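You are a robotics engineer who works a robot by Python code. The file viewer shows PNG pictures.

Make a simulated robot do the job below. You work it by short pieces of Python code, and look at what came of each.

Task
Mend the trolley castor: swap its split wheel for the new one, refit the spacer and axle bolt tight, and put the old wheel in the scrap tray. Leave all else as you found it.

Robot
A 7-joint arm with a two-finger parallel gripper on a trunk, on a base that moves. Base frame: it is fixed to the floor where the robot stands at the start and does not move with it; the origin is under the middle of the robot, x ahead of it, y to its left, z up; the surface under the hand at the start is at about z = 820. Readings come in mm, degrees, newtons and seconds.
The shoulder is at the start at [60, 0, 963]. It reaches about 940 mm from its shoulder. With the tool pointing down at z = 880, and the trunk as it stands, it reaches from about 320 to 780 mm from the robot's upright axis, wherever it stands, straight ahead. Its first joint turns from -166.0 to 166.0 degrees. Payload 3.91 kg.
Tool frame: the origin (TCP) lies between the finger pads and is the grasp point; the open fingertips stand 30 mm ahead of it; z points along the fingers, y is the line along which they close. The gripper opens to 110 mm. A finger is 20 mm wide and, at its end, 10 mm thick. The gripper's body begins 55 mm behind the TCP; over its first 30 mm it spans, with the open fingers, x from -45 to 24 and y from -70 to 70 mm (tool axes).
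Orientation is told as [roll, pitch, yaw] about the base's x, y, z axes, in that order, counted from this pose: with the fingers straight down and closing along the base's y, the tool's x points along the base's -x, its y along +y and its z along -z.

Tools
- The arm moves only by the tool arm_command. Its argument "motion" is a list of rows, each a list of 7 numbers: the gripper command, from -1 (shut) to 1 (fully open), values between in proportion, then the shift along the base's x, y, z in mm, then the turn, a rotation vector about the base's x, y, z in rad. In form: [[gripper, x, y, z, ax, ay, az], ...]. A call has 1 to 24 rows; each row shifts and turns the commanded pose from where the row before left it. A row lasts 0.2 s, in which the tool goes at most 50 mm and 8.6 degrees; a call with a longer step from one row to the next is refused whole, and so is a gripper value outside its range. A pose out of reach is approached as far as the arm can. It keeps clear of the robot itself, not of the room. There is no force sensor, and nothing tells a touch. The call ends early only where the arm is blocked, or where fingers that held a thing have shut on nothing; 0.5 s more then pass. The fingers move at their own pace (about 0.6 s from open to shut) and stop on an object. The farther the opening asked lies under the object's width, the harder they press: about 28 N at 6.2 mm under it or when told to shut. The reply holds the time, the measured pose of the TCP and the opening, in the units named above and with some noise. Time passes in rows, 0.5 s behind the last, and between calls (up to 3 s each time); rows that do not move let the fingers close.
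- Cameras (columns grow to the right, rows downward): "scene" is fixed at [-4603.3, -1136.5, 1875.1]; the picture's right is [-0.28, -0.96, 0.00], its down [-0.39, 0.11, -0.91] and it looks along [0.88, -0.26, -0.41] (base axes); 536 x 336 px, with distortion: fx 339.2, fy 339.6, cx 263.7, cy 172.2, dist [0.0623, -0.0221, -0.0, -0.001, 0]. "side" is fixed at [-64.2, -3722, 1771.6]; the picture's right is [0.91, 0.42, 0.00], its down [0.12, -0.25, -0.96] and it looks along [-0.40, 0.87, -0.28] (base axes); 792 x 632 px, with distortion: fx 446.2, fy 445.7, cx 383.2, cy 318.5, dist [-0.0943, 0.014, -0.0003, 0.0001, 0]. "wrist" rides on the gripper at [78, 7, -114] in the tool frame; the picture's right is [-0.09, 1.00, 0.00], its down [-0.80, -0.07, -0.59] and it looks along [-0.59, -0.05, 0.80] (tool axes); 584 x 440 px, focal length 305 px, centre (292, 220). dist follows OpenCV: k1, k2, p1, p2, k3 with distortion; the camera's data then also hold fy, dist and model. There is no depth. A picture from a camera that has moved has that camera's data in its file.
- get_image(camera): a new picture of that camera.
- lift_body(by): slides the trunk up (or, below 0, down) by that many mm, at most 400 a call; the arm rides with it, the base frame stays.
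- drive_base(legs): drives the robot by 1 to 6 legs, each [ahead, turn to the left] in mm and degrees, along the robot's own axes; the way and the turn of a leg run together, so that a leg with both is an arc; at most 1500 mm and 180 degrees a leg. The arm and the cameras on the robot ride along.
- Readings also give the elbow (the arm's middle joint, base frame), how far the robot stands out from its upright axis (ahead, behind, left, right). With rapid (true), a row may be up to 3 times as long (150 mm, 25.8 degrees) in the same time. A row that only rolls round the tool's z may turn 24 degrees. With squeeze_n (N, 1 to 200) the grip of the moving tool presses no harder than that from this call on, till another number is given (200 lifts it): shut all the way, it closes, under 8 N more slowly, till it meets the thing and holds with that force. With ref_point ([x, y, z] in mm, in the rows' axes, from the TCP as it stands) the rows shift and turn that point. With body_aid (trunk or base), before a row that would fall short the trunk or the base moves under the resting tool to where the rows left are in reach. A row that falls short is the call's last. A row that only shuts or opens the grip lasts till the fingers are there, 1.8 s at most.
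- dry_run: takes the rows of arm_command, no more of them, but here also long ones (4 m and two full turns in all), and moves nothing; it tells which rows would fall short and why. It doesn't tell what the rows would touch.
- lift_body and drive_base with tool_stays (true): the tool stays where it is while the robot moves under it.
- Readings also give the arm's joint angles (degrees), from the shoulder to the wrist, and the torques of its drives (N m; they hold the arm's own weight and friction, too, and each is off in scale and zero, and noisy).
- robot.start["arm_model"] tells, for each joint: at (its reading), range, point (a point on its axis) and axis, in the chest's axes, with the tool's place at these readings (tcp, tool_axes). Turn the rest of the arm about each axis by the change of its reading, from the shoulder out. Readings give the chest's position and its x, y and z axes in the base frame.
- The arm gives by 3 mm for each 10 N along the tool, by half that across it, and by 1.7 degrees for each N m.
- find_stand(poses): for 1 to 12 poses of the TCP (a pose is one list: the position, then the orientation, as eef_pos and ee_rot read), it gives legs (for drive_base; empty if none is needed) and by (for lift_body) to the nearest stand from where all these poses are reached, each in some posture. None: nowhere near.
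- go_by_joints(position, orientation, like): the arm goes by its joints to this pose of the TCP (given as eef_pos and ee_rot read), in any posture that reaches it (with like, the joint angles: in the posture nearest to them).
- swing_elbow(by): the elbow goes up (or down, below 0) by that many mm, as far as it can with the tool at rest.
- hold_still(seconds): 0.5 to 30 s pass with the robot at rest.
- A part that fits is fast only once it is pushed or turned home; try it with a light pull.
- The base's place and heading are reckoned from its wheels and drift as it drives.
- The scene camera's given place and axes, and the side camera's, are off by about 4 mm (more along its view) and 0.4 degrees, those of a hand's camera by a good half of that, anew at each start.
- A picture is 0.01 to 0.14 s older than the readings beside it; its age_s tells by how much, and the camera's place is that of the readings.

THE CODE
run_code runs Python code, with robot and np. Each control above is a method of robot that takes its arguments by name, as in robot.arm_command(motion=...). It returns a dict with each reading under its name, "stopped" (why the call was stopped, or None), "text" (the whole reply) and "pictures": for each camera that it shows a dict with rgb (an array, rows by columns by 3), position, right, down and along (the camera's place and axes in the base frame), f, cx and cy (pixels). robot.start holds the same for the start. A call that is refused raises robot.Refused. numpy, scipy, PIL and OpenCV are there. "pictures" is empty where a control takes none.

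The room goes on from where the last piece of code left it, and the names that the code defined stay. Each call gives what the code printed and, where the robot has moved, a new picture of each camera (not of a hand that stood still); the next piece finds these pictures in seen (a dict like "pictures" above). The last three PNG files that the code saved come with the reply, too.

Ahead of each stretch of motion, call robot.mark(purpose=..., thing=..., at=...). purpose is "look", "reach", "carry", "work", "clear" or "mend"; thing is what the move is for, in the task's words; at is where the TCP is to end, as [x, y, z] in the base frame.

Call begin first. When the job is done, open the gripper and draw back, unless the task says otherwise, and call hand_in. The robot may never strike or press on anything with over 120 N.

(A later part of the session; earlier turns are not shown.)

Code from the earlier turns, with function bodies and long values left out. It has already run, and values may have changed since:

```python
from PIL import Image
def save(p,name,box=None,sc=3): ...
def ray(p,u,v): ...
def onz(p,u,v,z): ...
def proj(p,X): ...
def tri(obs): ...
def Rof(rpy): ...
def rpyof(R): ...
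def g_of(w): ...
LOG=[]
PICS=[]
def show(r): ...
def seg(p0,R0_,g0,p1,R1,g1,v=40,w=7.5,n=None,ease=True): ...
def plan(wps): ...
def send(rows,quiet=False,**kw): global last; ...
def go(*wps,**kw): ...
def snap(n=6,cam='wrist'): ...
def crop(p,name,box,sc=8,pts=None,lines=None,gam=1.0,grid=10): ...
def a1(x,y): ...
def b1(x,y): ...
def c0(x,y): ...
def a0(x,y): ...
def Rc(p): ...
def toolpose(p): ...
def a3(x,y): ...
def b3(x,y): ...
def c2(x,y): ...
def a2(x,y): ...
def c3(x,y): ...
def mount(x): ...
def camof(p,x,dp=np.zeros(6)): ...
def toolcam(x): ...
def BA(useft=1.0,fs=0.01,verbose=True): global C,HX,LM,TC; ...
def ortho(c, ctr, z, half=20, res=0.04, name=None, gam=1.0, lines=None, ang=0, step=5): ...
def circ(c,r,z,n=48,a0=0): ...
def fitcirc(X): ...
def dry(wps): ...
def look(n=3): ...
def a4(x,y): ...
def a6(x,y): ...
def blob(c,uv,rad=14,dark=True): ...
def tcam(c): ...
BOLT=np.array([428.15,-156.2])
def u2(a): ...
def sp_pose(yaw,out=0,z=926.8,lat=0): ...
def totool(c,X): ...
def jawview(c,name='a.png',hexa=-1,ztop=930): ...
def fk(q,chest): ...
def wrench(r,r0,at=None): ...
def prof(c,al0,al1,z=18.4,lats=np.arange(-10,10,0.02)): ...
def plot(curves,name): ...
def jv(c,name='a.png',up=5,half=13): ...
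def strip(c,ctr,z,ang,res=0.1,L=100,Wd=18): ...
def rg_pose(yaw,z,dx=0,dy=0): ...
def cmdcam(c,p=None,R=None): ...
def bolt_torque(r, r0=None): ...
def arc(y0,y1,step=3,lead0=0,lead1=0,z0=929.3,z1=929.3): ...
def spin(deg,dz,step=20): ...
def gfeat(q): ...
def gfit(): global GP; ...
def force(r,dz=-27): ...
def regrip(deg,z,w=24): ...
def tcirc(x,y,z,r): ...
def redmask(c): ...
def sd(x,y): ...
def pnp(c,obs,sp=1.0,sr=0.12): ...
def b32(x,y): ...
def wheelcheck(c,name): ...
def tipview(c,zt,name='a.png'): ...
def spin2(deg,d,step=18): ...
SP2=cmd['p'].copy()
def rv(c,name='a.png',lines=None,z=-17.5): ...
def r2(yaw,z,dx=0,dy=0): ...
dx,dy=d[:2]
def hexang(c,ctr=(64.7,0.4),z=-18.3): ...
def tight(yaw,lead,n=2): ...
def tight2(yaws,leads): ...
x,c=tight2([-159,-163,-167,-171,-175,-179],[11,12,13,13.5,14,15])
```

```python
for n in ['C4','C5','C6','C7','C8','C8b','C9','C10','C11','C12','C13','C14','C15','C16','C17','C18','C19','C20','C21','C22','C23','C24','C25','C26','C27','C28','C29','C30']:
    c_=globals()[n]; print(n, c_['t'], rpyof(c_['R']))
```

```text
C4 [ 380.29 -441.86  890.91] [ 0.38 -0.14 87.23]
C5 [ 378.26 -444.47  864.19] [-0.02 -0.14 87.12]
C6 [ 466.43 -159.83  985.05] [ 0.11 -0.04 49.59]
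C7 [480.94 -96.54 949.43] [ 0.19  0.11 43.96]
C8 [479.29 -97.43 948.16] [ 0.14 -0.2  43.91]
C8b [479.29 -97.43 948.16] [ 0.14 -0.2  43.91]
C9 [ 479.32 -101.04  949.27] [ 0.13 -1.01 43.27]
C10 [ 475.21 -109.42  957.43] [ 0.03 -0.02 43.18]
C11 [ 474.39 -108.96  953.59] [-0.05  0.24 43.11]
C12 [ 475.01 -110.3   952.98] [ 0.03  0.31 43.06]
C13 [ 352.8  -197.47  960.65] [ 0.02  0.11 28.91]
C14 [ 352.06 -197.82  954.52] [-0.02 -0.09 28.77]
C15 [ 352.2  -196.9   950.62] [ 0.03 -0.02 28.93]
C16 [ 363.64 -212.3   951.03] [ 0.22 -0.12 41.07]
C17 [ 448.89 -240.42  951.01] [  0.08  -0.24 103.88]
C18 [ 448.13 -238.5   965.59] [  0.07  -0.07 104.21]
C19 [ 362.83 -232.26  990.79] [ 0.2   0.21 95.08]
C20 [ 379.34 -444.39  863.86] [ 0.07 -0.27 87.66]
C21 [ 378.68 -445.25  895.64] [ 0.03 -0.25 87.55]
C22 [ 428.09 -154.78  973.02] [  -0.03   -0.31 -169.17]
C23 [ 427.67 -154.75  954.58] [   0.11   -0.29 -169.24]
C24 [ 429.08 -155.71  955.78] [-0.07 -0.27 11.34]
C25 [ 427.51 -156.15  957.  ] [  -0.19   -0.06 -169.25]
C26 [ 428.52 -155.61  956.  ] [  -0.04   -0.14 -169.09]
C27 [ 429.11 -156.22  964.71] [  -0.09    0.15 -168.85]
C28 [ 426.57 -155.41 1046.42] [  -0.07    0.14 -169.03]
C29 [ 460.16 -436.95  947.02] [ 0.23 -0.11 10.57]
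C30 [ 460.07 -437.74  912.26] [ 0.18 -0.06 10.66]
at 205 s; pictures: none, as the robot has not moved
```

```python
ims=[ortho(globals()[n],BOLT,930.5,half=16,res=0.07,gam=2.0) for n in ['C6','C7','C13','C15','C16','C17','C19','C22']]
W=ims[0].size[0]
I=Image.new('RGB',(W*4,W*2))
for k,im in enumerate(ims): I.paste(im,((k%4)*W,(k//4)*W))
I.save('a.png')
print(len(PICS))
for k in range(0,14):
    p=PICS[k]; print(k, np.asarray(p['rgb']).shape, p['position'])
```

```text
85
0 (440, 584, 3) [ 306.6 -164.2 1155.1]
1 (440, 584, 3) [ 334.7 -239.5 1120.1]
2 (440, 584, 3) [ 388.1 -336.8 1040.8]
3 (440, 584, 3) [ 369.6 -519.4 1005.2]
4 (440, 584, 3) [ 369.6 -519.4 1005.2]
5 (440, 584, 3) [ 367.5 -522.   978.4]
6 (440, 584, 3) [ 411.  -214.8 1099.4]
7 (440, 584, 3) [ 420.7 -145.7 1064. ]
8 (440, 584, 3) [ 418.5 -146.9 1062.3]
9 (440, 584, 3) [ 418.5 -146.9 1062.3]
10 (440, 584, 3) [ 418.7 -146.8 1062.3]
11 (440, 584, 3) [ 418.4 -149.8 1062.9]
12 (440, 584, 3) [ 419.6 -149.5 1063.4]
13 (440, 584, 3) [ 419.2 -149.8 1063.6]
at 205 s; pictures: a.png
```

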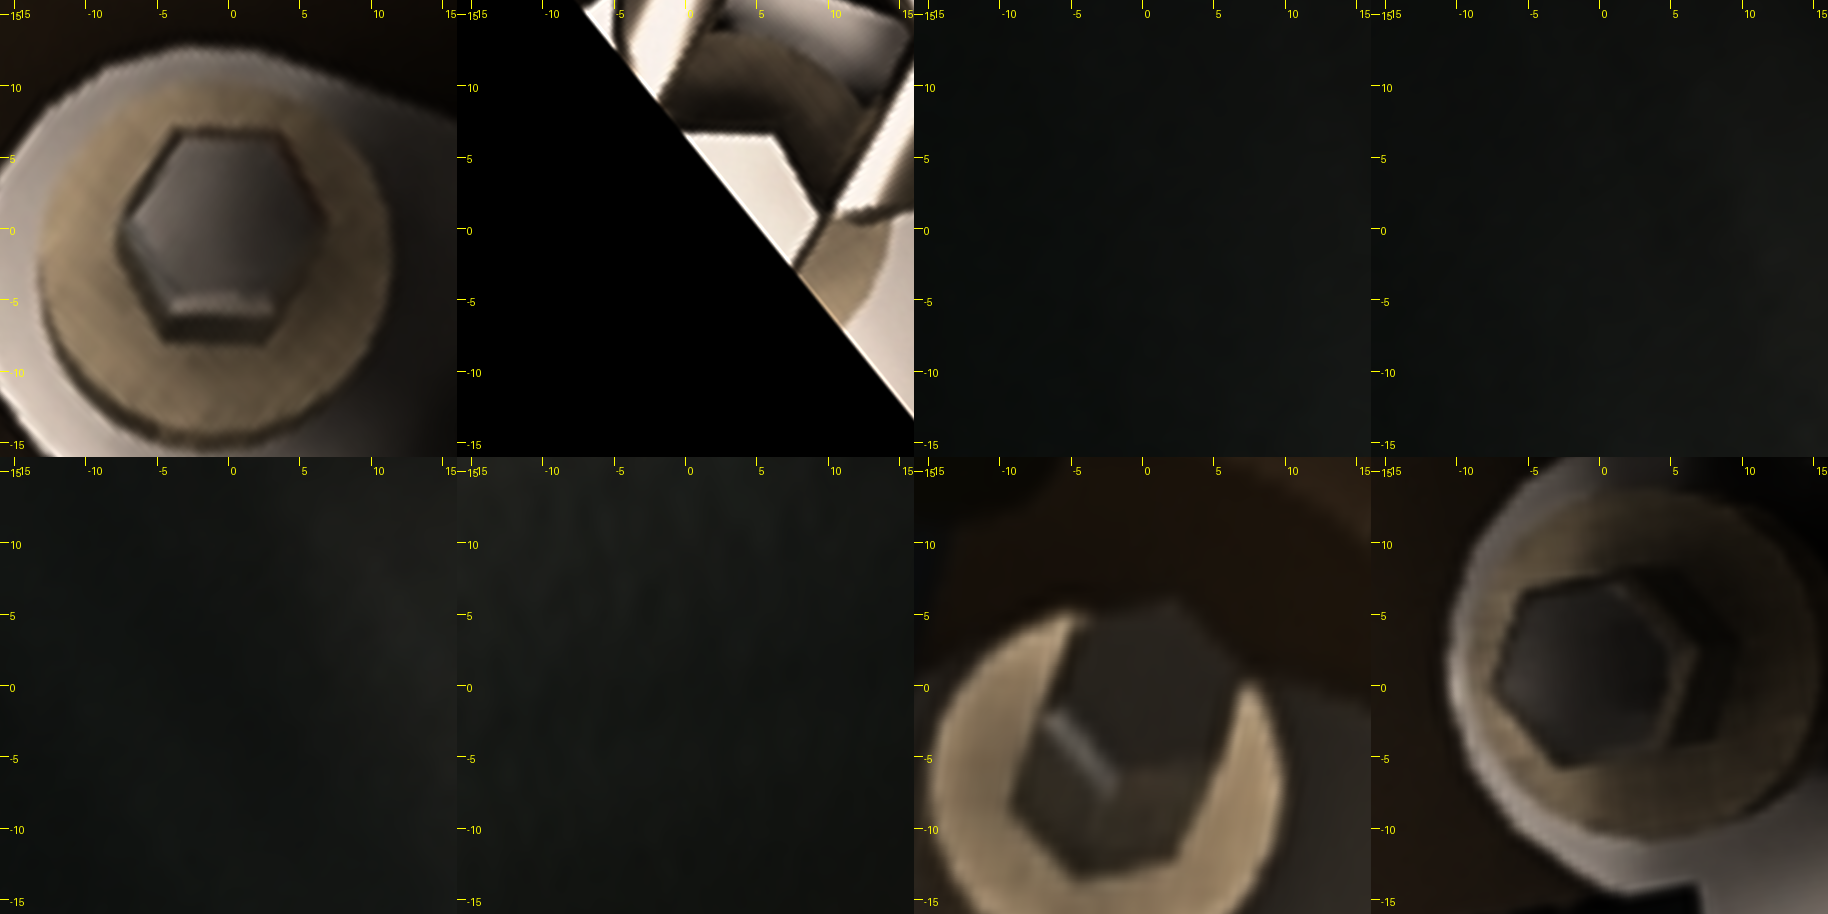

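```python
def bt(r):
    tcp,pts,axs=fk(r['joint angles'],np.array(r['chest position']));at=np.r_[BOLT,927]
    J=np.array([np.r_[np.cross(a,(at-p)/1000),a[2]] for p,a in zip(pts,axs)])
    dt=-(np.array(r['joint torques'])-gfeat(r['joint angles'])@GP)
    w=1/np.array([.6,.7,.6,.6,.08,.08,.06])
    x=np.linalg.lstsq(J*w[:,None],dt*w,rcond=None)[0];return x
for i in [17,20,21,22,23,24]+list(range(len(LOG)-8,len(LOG))):
    print(i,LOG[i]['clock'],LOG[i]['ee_rot'],LOG[i]['eef_pos'],LOG[i]['grip_width'],bt(LOG[i]))
```

```text
17 29.6 [-0.1, 0.2, 29.0] [353.1, -197.5, 960.9] 13.2 [ 0.62 -0.04 -0.72  0.06]
20 35.5 [0.0, 0.1, 29.0] [351.5, -196.6, 951.5] 13.1 [ 0.1   0.21  0.95 -0.04]
21 36.9 [0.1, -0.1, 41.1] [362.8, -213.6, 950.0] 13.1 [-0.41  2.43 -1.45 -0.08]
22 38.1 [0.0, -0.1, 59.2] [384.9, -230.5, 950.6] 13.1 [-1.91  0.86  0.11  0.08]
23 39.8 [0.3, -0.2, 103.9] [449.1, -241.3, 952.2] 13.1 [-0.28 -0.41  1.19  0.05]
24 40.8 [0.1, -0.1, 104.2] [447.5, -239.9, 965.1] 13.1 [ 0.19  0.22 -0.5   0.02]
114 198.2 [0.0, 0.2, -107.2] [408.5, -217.9, 952.0] 12.6 [-0.06 -0.13  0.82 -0.06]
115 199.0 [0.1, 0.3, -107.3] [408.8, -219.1, 947.7] 12.6 [1.38 0.08 0.9  0.04]
116 199.7 [0.1, 0.1, -110.0] [406.1, -216.7, 949.5] 12.6 [ 3.76 -1.19  0.56  0.11]
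117 200.5 [0.7, 0.0, -113.1] [401.7, -215.4, 948.9] 12.6 [ 4.39 -4.3   1.18  0.22]
118 201.4 [0.8, -0.2, -120.8] [394.8, -211.2, 948.5] 12.7 [ 9.06 -5.9   1.48  0.3 ]
119 202.5 [0.8, 0.0, -135.5] [380.6, -200.1, 948.9] 12.6 [  8.19 -10.19   2.21   0.56]
120 203.9 [1.0, 0.2, -155.8] [367.7, -181.2, 949.2] 12.6 [  7.48 -17.48   2.14   1.01]
121 205.4 [1.3, 0.3, -179.9] [361.9, -154.6, 948.4] 12.7 [  0.27 -29.42   1.16   1.66]
at 205 s; pictures: none, as the robot has not moved
```

```python
for i in range(44,len(LOG)):
    print(i,LOG[i]['clock'],LOG[i]['ee_rot'][2],LOG[i]['eef_pos'],LOG[i]['grip_width'],LOG[i]['joint torques'][6])
```

```text
44 82.5 -169.1 [428.2, -155.8, 960.1] 13.7 -0.08
45 86.6 -169.3 [427.5, -156.1, 959.0] 23.7 -0.08
46 87.2 -169.2 [427.5, -155.6, 959.0] 13.5 -0.05
47 89.5 11.2 [429.4, -155.1, 961.1] 13.5 -0.07
48 91.7 -168.9 [429.2, -155.8, 963.1] 11.8 -0.02
49 93.4 -169.0 [426.5, -156.2, 1045.3] 11.8 0.01
50 96.6 10.6 [458.8, -437.2, 946.3] 11.8 -0.08
51 97.5 10.8 [458.9, -437.2, 934.4] 11.8 -0.02
52 98.4 10.8 [460.7, -437.2, 919.0] 11.8 -0.01
53 99.1 10.8 [459.2, -437.9, 912.5] 11.8 0.01
54 99.7 10.8 [459.1, -437.1, 913.1] 11.8 0.01
55 100.8 10.6 [458.4, -437.6, 934.8] 39.9 -0.06
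56 103.1 -1.6 [406.9, -156.5, 960.2] 109.8 -0.07
57 104.3 -1.6 [418.2, -158.3, 912.6] 109.8 -0.01
58 104.8 -1.6 [420.0, -154.2, 912.6] 99.1 -0.01
59 105.5 -1.6 [411.1, -155.9, 913.1] 99.1 -0.06
60 107.6 -1.6 [350.5, -199.6, 976.0] 99.1 -0.06
61 112.5 10.4 [811.7, 250.6, 919.7] 99.1 -0.08
62 113.6 10.3 [813.7, 250.9, 860.7] 99.1 -0.07
63 114.0 10.3 [815.0, 251.1, 858.0] 99.1 -0.08
64 114.4 10.3 [815.0, 251.2, 857.8] 99.1 -0.02
65 114.8 10.4 [814.9, 251.2, 857.8] 99.1 -0.06
66 116.7 10.7 [791.1, 245.6, 928.6] 110.0 -0.02
67 119.8 -1.9 [413.3, 63.6, 962.3] 110.0 -0.04
68 121.3 -1.9 [415.6, 63.9, 907.4] 99.5 -0.06
69 124.0 -1.9 [351.2, -154.3, 910.7] 99.5 -0.01
70 125.0 -1.8 [372.6, -153.9, 910.7] 99.5 -0.08
71 126.0 -1.9 [399.1, -154.2, 909.5] 99.5 0.0
72 127.0 -1.9 [421.6, -156.1, 908.8] 99.5 0.02
73 127.9 -1.8 [429.8, -155.9, 908.5] 99.5 0.0
74 128.3 -1.8 [429.9, -155.9, 908.1] 99.5 -0.02
75 129.8 -1.9 [428.6, -155.1, 966.7] 110.0 -0.07
76 132.3 71.0 [460.4, -438.8, 931.9] 29.8 0.01
77 133.5 70.9 [459.2, -436.4, 912.4] 11.8 -0.03
78 134.6 70.9 [460.1, -436.6, 952.5] 11.8 0.01
79 138.5 -169.3 [429.7, -157.0, 1013.8] 11.8 -0.01
80 139.3 -169.4 [427.3, -157.0, 1010.6] 11.8 -0.01
81 140.3 -169.4 [427.4, -156.1, 1004.2] 11.8 -0.01
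82 141.0 -169.4 [426.5, -156.0, 1000.1] 11.8 0.01
83 141.8 -169.4 [427.2, -155.1, 992.6] 11.8 0.0
84 142.7 -169.4 [425.4, -155.2, 985.1] 11.8 0.02
85 143.9 -169.4 [428.4, -155.1, 965.3] 11.8 0.02
86 144.7 -169.4 [428.8, -155.3, 961.7] 11.8 0.0
87 147.2 11.0 [427.7, -156.1, 960.3] 11.8 0.02
88 149.7 -169.2 [429.1, -155.6, 959.4] 11.8 -0.01
89 150.2 -169.2 [429.2, -155.6, 959.4] 11.8 -0.06
90 154.5 -169.1 [428.7, -156.1, 957.9] 23.9 0.01
91 155.1 -169.1 [428.6, -155.7, 957.9] 12.0 -0.01
92 157.4 10.4 [428.1, -156.1, 957.9] 12.0 -0.01
93 159.6 -169.4 [428.9, -155.4, 957.6] 12.0 -0.07
94 163.6 -169.1 [428.7, -155.8, 957.5] 24.0 -0.04
95 164.2 -169.0 [428.6, -155.5, 957.4] 11.9 -0.01
96 166.5 10.4 [427.2, -155.5, 956.5] 11.9 -0.01
97 168.7 -169.2 [429.0, -155.9, 954.9] 11.9 0.01
98 172.8 -168.7 [429.3, -156.2, 954.6] 24.2 -0.03
99 173.3 -169.2 [429.4, -155.7, 954.5] 11.8 0.03
100 175.6 10.3 [427.2, -156.0, 954.2] 11.8 0.01
101 177.8 -169.3 [429.1, -154.8, 954.5] 11.8 0.03
102 181.9 -169.2 [428.9, -154.6, 955.2] 23.9 0.0
103 182.5 -169.2 [428.9, -154.3, 955.1] 11.6 -0.06
104 184.5 70.4 [428.2, -155.9, 953.7] 11.6 -0.02
105 185.7 10.6 [427.9, -155.4, 953.6] 11.6 -0.07
106 186.7 -34.6 [428.9, -155.4, 954.8] 11.6 0.01
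107 187.6 -79.5 [429.2, -155.2, 954.8] 11.6 -0.01
108 188.7 -124.7 [428.9, -154.7, 954.5] 11.6 0.01
109 189.6 -168.7 [428.8, -154.9, 954.5] 11.7 0.26
110 190.8 -169.3 [428.4, -155.3, 972.6] 32.5 -0.06
111 193.6 -92.6 [379.0, -424.3, 887.3] 32.5 -0.08
112 194.8 -92.7 [381.0, -423.1, 863.7] 12.6 -0.05
113 197.3 -107.2 [408.9, -217.4, 957.6] 12.6 -0.07
114 198.2 -107.2 [408.5, -217.9, 952.0] 12.6 -0.11
115 199.0 -107.3 [408.8, -219.1, 947.7] 12.6 -0.09
116 199.7 -110.0 [406.1, -216.7, 949.5] 12.6 -0.2
117 200.5 -113.1 [401.7, -215.4, 948.9] 12.6 -0.19
118 201.4 -120.8 [394.8, -211.2, 948.5] 12.7 -0.45
119 202.5 -135.5 [380.6, -200.1, 948.9] 12.6 -0.35
120 203.9 -155.8 [367.7, -181.2, 949.2] 12.6 -0.29
121 205.4 -179.9 [361.9, -154.6, 948.4] 12.7 -0.31
at 205 s; pictures: none, as the robot has not moved
```

```python
ys=[-183,-187,-190.5,-193.5];ls=[15.5,16,16.5,17]
print(dry([dict(p=r2(y,927.4,dx+.4,dy)+l*u2(y-90),R=[0,0,y],n=1) for y,l in zip(ys,ls)]))
print(last["joints allow a turn about the tool's z of"])
x,c=tight2(ys,ls); rv(c,'a.png'); print(bt(last), last["joints allow a turn about the tool's z of"])
```

```text
every row is in reach
None
[10.0, -320.0]
t 206.6 pos [365.9, -138.9, 948.7] rot [1.5, 0.3, 165.6] w 12.7 stop None
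  q [55.2, -0.3, 32.5, 129.0, -1.9, 50.7, 172.7] tau [-14.47, -4.86, 8.69, -4.13, 5.85, 1.34, -0.23]  cmd [ 368.42 -124.69  948.7 ] [  0.    0.  166.5]
F [-10.17 -32.35   9.99] Mz on tool 2.02
look 85 tool [ 365.09 -137.88  949.28] [  1.41   0.21 165.49]
hex [64.73 -0.51 34.45] -829 abs 19.9
[ -7.77 -33.48   3.16   2.06] [0.0, -340.0]
at 207 s; pictures: scene, wrist, side, a.png
```

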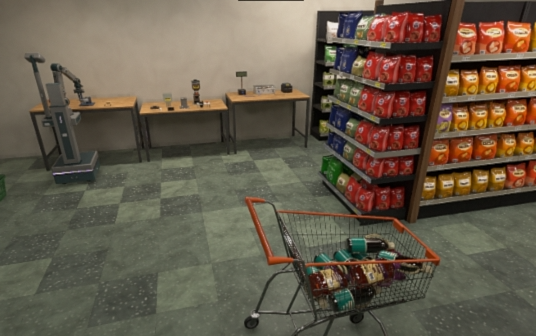

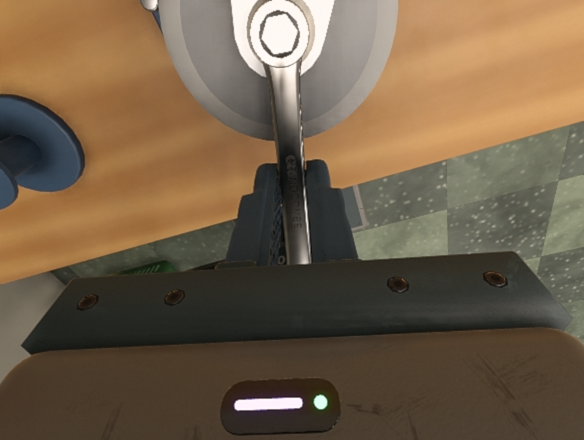

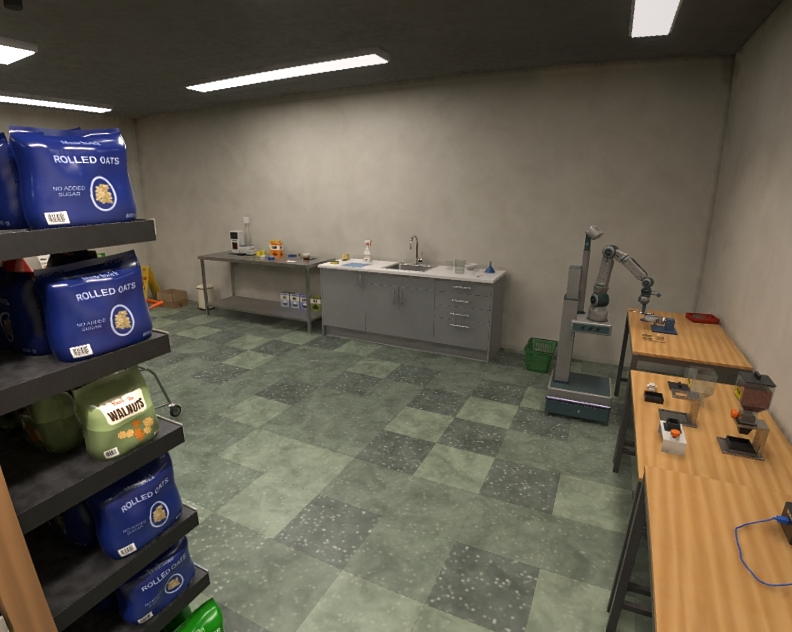

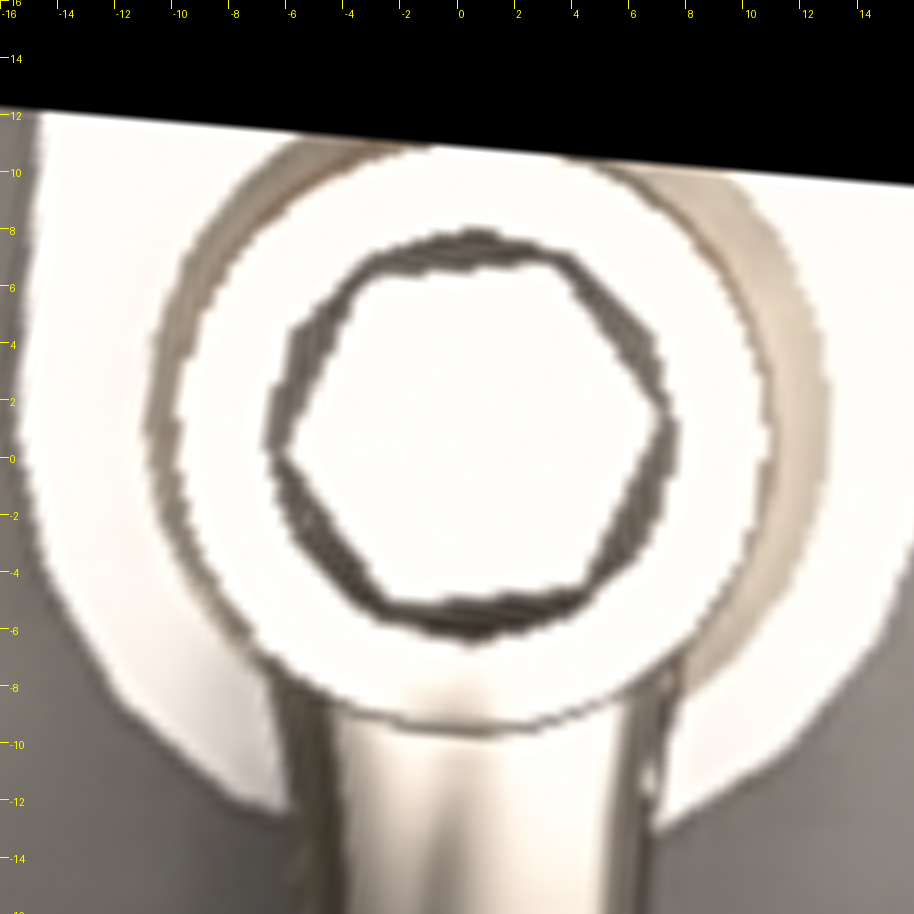

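```python
x,c=tight2([-193,-192.5,-192,-191.5],[12,8,4,0]); rv(c,'a.png'); print(bt(last))
```

```text
t 207.8 pos [364.3, -141.6, 948.8] rot [-0.1, -0.2, 168.5] w 12.6 stop None
  q [56.2, 0.5, 31.1, 128.4, -0.3, 51.4, 166.8] tau [-0.12, -5.36, 0.15, -9.58, -0.05, -0.32, -0.05]  cmd [ 363.96 -143.44  948.7 ] [ -0.    0.  168.5]
F [-3.43  2.09  6.84] Mz on tool -0.07
look 86 tool [ 364.47 -141.05  949.48] [ -0.11  -0.2  168.27]
hex [64.59 -0.08 31.56] -842 abs 19.8
[-1.51  1.02  0.62 -0.04]
at 208 s; pictures: scene, wrist, side, a.png
```

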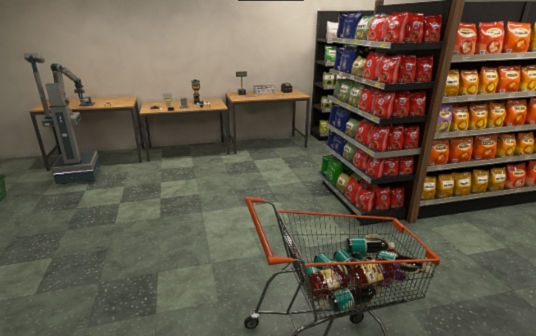

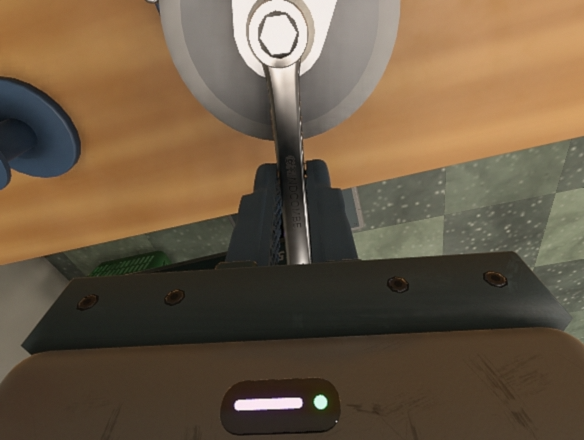

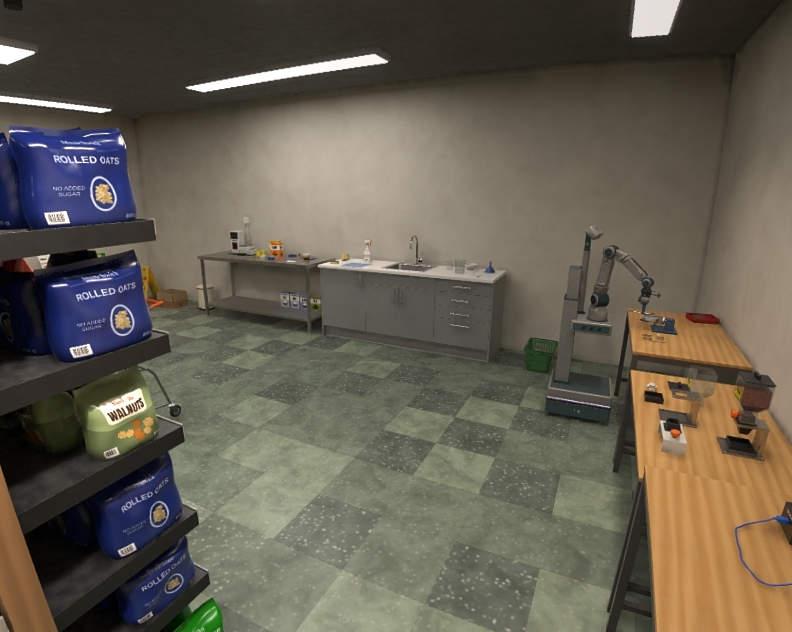

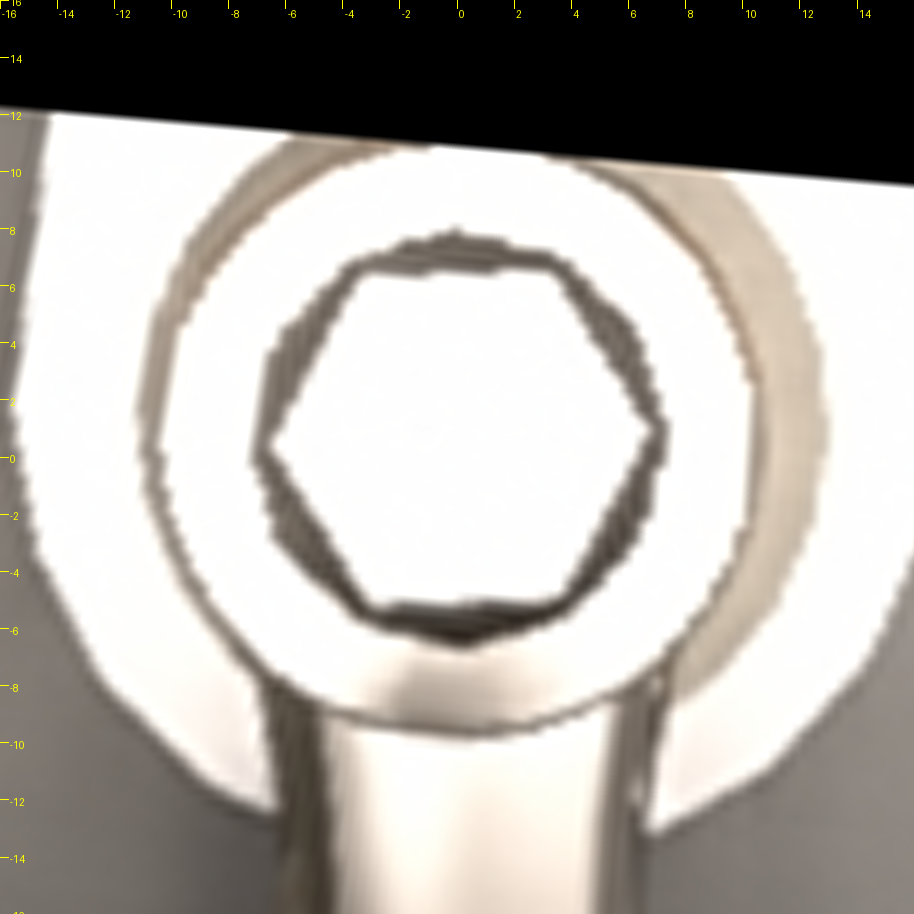

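```python
robot.mark(purpose='work',thing='axle bolt',at=[float(v) for v in r2(-130.6,927.4,dx+.4,dy)])
wps=[dict(p=r2(-191,932,dx+.4,dy),R=[0,0,-191],n=2),dict(p=r2(-191,937.5,dx+.4,dy),R=[0,0,-191],n=2)]
for y in np.linspace(-191,-130.6,9)[1:]:
    wps.append(dict(p=r2(y,938 if y<-135 else 936,dx+.4,dy),R=[0,0,y],n=1))
r=go(*wps);print(bt(r));c=look(3);rv(c,'a.png');hexang(c,z=930.5-957.3)
```

```text
t 210.7 pos [386.7, -205.3, 956.9] rot [0.0, -0.1, -130.8] w 12.6 stop None
  q [63.9, 7.6, 34.1, 119.5, -5.4, 54.3, 103.9] tau [-0.79, -7.65, 0.55, -8.59, -0.01, -0.01, 0.01]  cmd [ 385.35 -205.75  957.3 ] [   0.     0.  -130.6]
[-0.15  0.18  0.56  0.04]
look 87 tool [ 385.59 -206.17  957.14] [   0.06   -0.11 -130.85]
hex [64.81  1.02 30.8 ] -816 abs 19.9
at 211 s; pictures: scene, wrist, side, a.png
```

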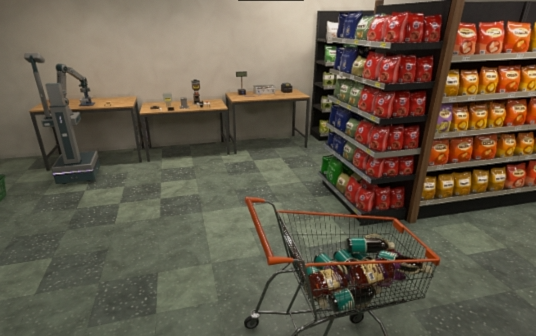

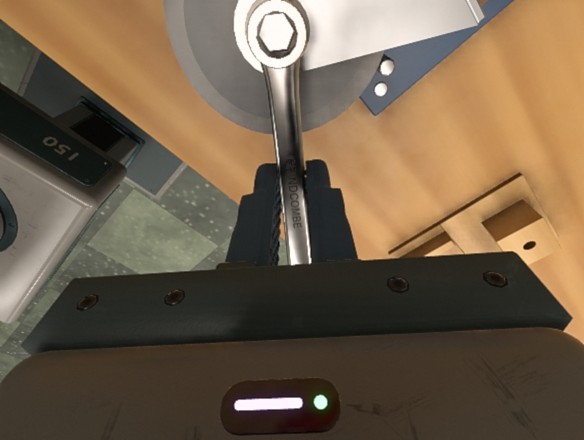

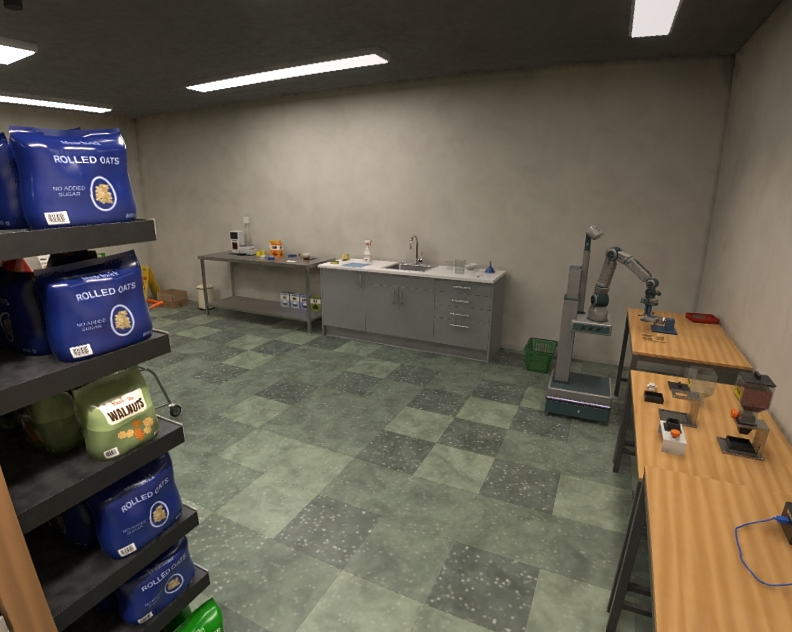

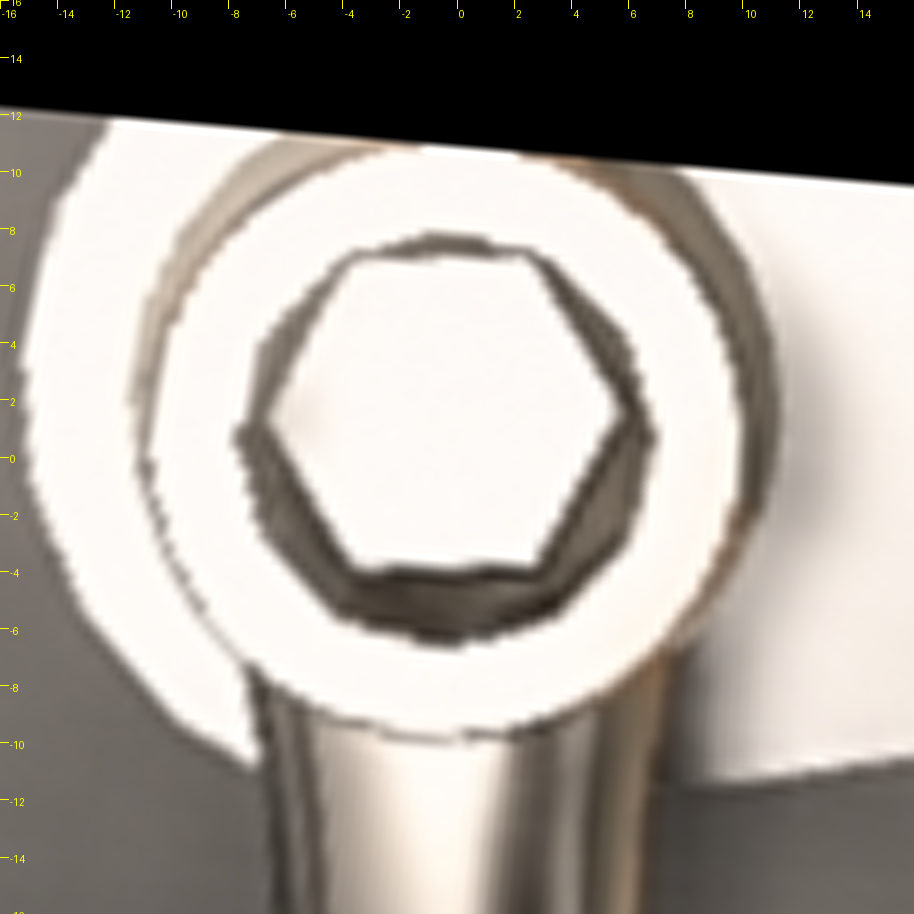

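```python
dx+=-0.29;dy+=0.5
r=go(dict(p=r2(-130.6,934.5,dx+.4,dy),n=1),dict(p=r2(-130.6,927.4,dx+.4,dy),n=4));print(bt(r));c=look(3);rv(c,'a.png');hexang(c)
```

```text
t 211.9 pos [385.8, -205.3, 947.3] rot [0.0, 0.1, -131.1] w 12.6 stop None
  q [63.5, 8.3, 33.9, 120.4, -5.8, 52.8, 104.5] tau [-0.14, -7.37, 0.89, -8.18, -0.01, 0.01, -0.02]  cmd [ 385.06 -205.25  948.7 ] [   0.     0.  -130.6]
[-0.17  0.02  1.24  0.02]
look 88 tool [ 385.59 -205.05  947.99] [   0.06    0.08 -131.1 ]
hex [64.57  0.33 31.02] -878 abs 19.9
at 212 s; pictures: scene, wrist, side, a.png
```

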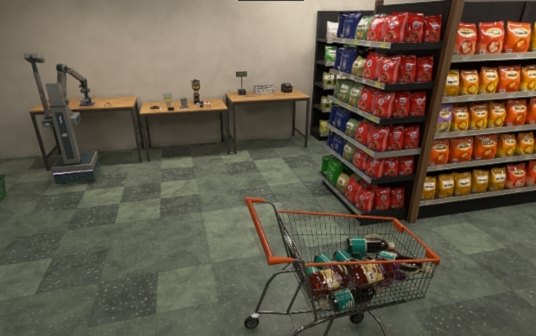

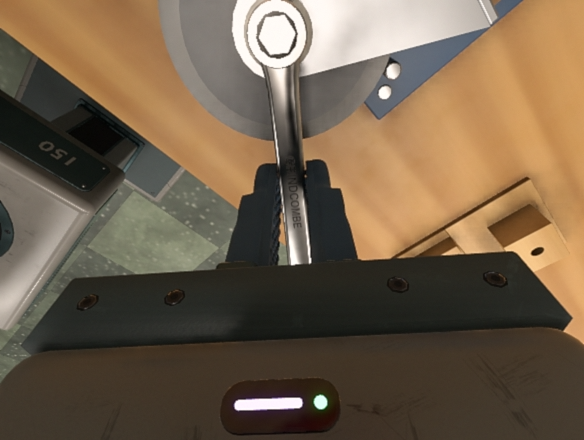

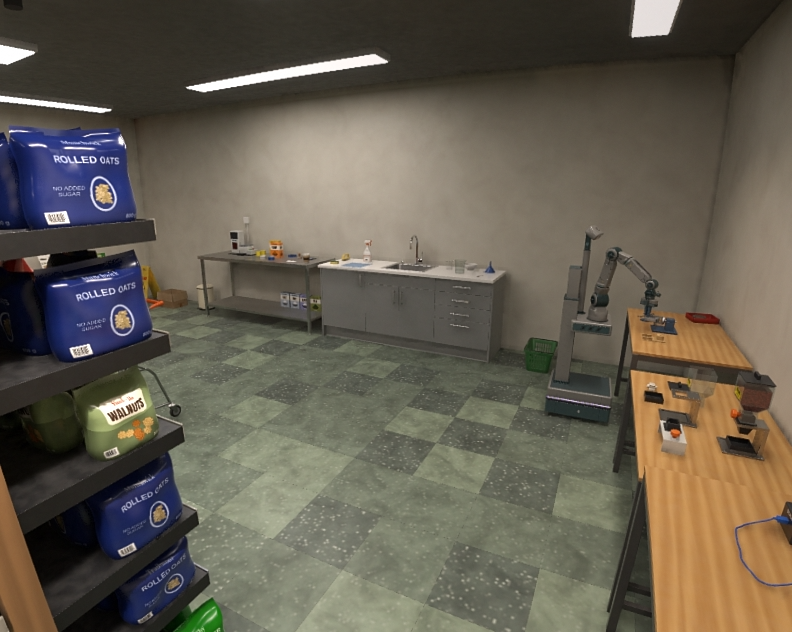

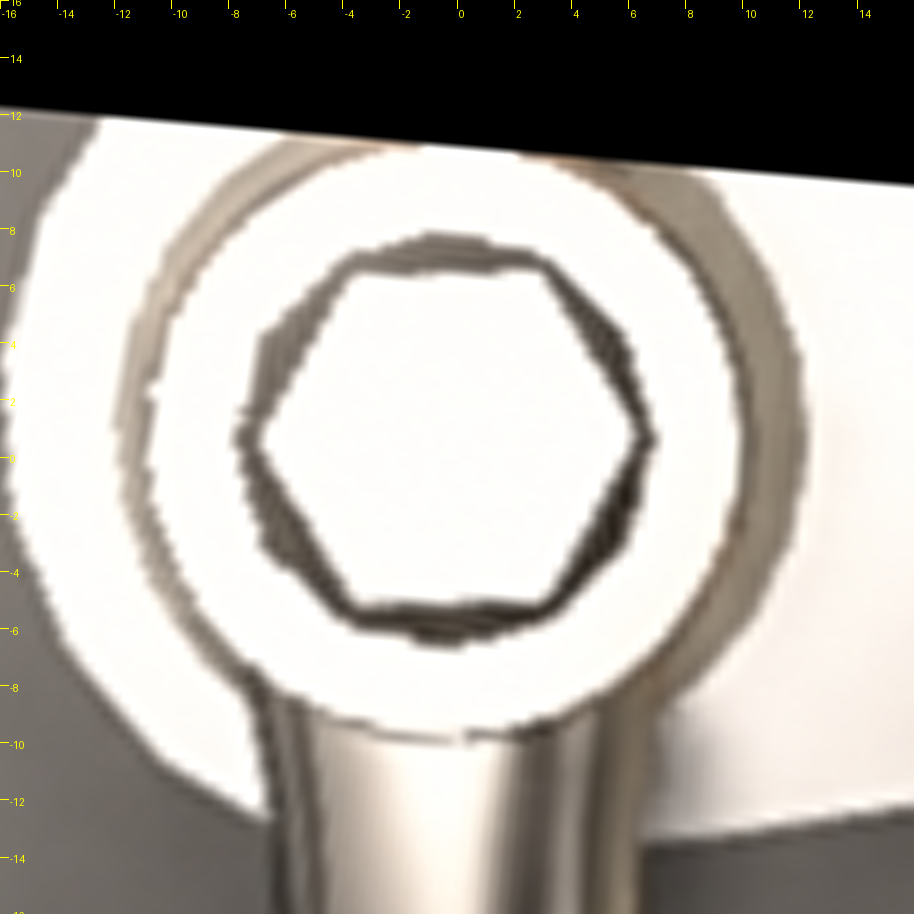

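```python
x,c=tight2([-133,-134,-135.5,-139,-143,-147],[5,11,16,18,19,20]); rv(c,'a.png'); print(bt(last))
```

```text
t 213.4 pos [371.4, -188.7, 949.5] rot [2.3, 0.2, -147.5] w 13.0 stop None
  q [62.1, 2.8, 32.7, 125.6, -3.4, 49.6, 120.0] tau [-8.62, -6.09, 5.29, 10.3, 3.41, 7.62, -0.28]  cmd [ 361.96 -174.52  948.7 ] [   0.    0. -147.]
F [ 16.72 -33.97  12.79] Mz on tool 2.25
look 89 tool [ 371.   -189.5   948.87] [   2.32    0.18 -147.52]
hex [64.82 -1.03 34.42] -806 abs 6.9
[ 19.11 -33.99   6.5    2.32]
at 213 s; pictures: scene, wrist, side, a.png
```

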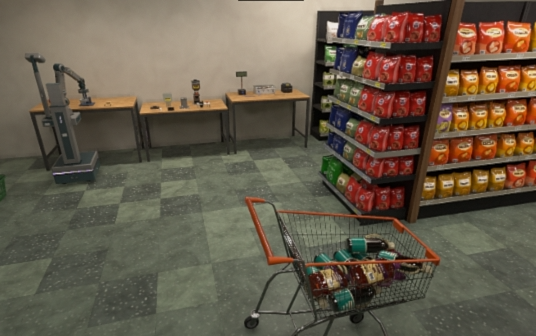

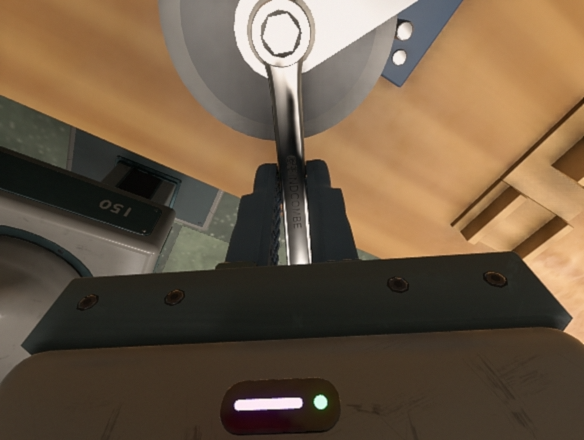

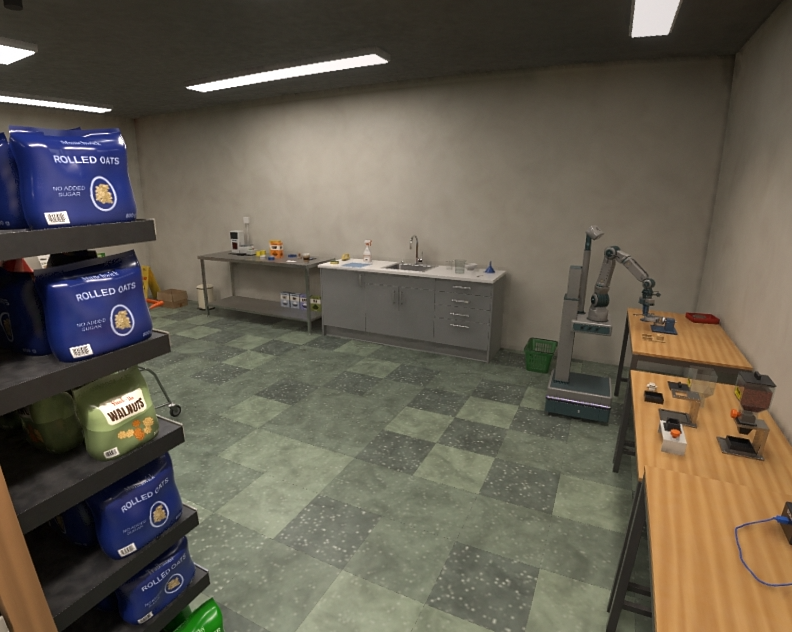

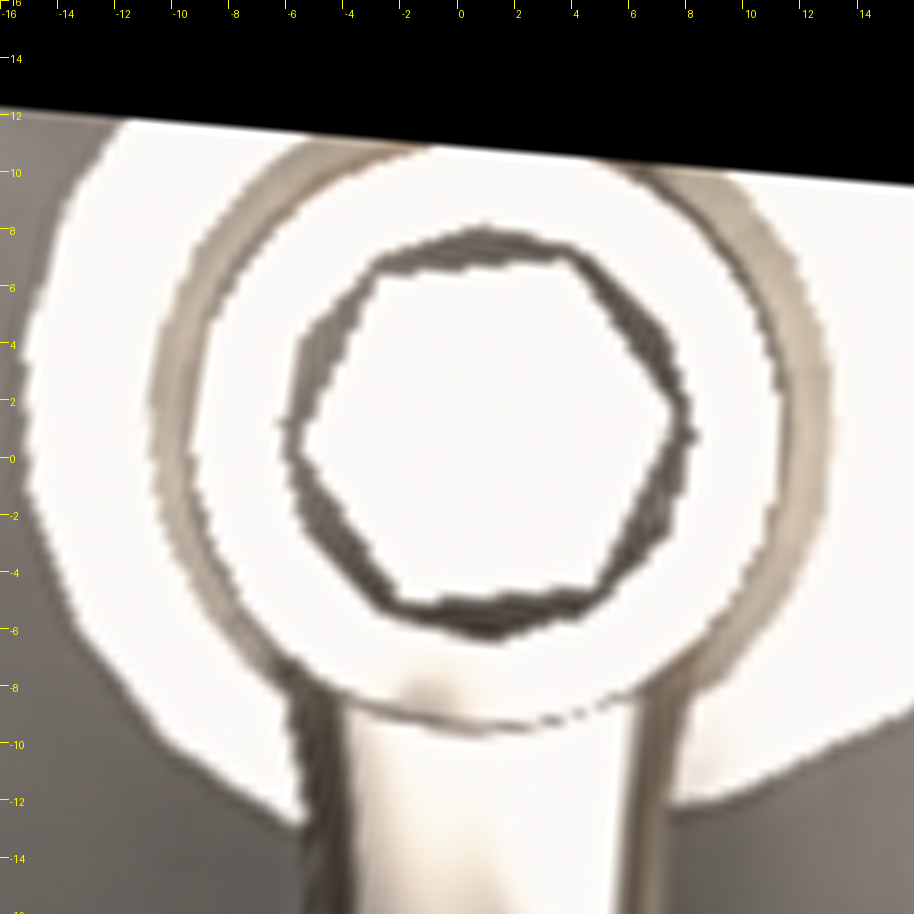

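```python
x,c=tight2([-150.5,-154,-157,-159.5],[20,20,20,20.3]); rv(c,'a.png'); print(bt(last))
```

```text
t 214.5 pos [366.2, -176.7, 948.6] rot [2.5, 0.3, -160.0] w 12.6 stop None
  q [60.7, 1.1, 32.5, 127.4, -2.8, 49.4, 133.4] tau [-11.81, -5.9, 7.31, 7.38, 4.93, 6.82, -0.09]  cmd [ 359.37 -159.65  948.7 ] [   0.     0.  -159.5]
F [ 10.69 -38.87  10.73] Mz on tool 2.61
look 90 tool [ 366.   -175.59  948.99] [   2.47    0.31 -160.09]
hex [64.81 -0.49 35.61] -771 abs 55.5
[ 13.58 -39.16   3.24   2.68]
at 215 s; pictures: scene, wrist, side, a.png
```

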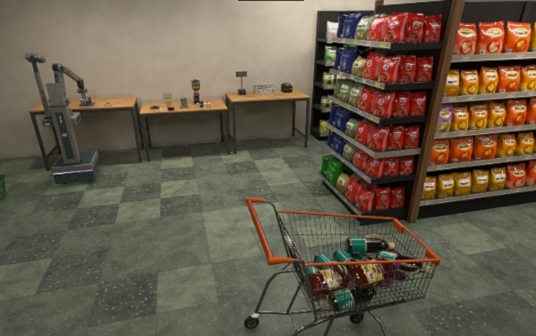

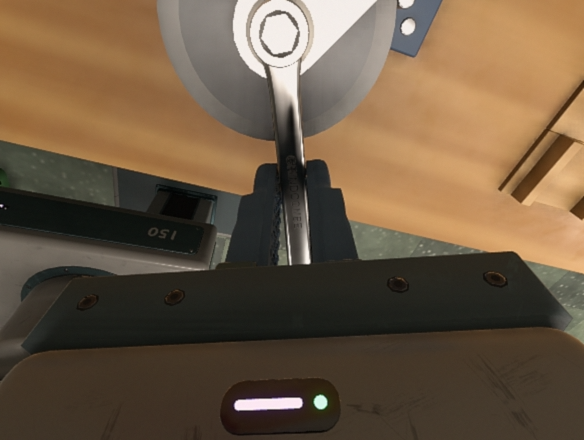

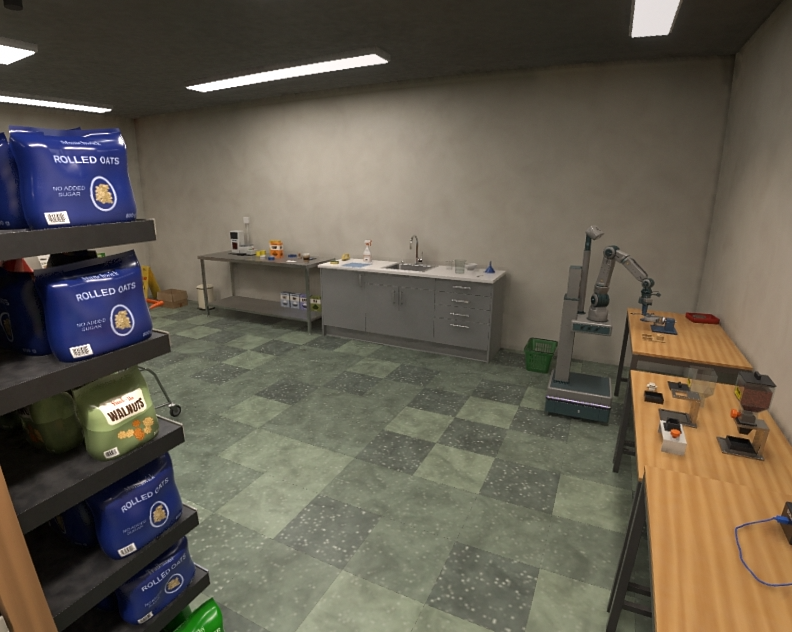

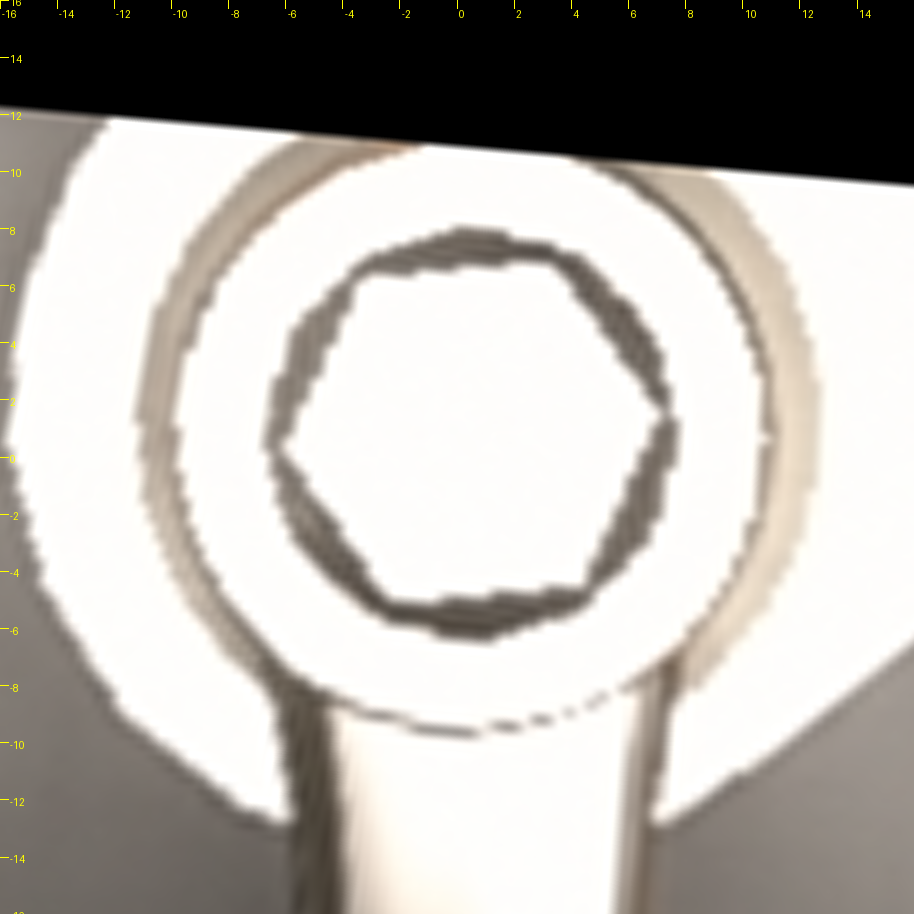

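```python
robot.mark(purpose='clear',thing='axle bolt',at=[float(v) for v in r2(-156,942,dx+.4,dy)])
wps=[dict(p=r2(y,927.4,dx+.4,dy)+l*u2(y-90),R=[0,0,y],n=1) for y,l in zip([-159,-158,-157,-156],[14,9,4,0])]
wps+=[dict(p=r2(-156,927.8,dx+.4,dy),n=1),dict(p=r2(-156,933,dx+.4,dy),n=2),dict(p=r2(-156,942,dx+.4,dy),n=2)]
r=go(*wps);print(bt(r));c=look(3);rv(c,'a.png');hexang(c,z=930.5-963.3)
print(SP2)
```

```text
t 216.7 pos [367.0, -182.8, 962.0] rot [-0.1, 0.0, -156.5] w 12.8 stop None
  q [61.3, 2.4, 31.3, 123.6, -1.4, 54.4, 127.3] tau [-0.18, -6.33, 0.41, -9.17, 0.07, 0.11, -0.07]  cmd [ 367.98 -182.33  963.3 ] [   0.    0. -156.]
[ 0.35 -0.29 -0.86  0.01]
look 91 tool [ 368.06 -181.6   963.41] [  -0.11    0.08 -156.56]
hex [65.2   0.62 31.46] -617 abs 54.9
[ 380.  -423.5  864. ]
at 217 s; pictures: scene, wrist, side, a.png
```

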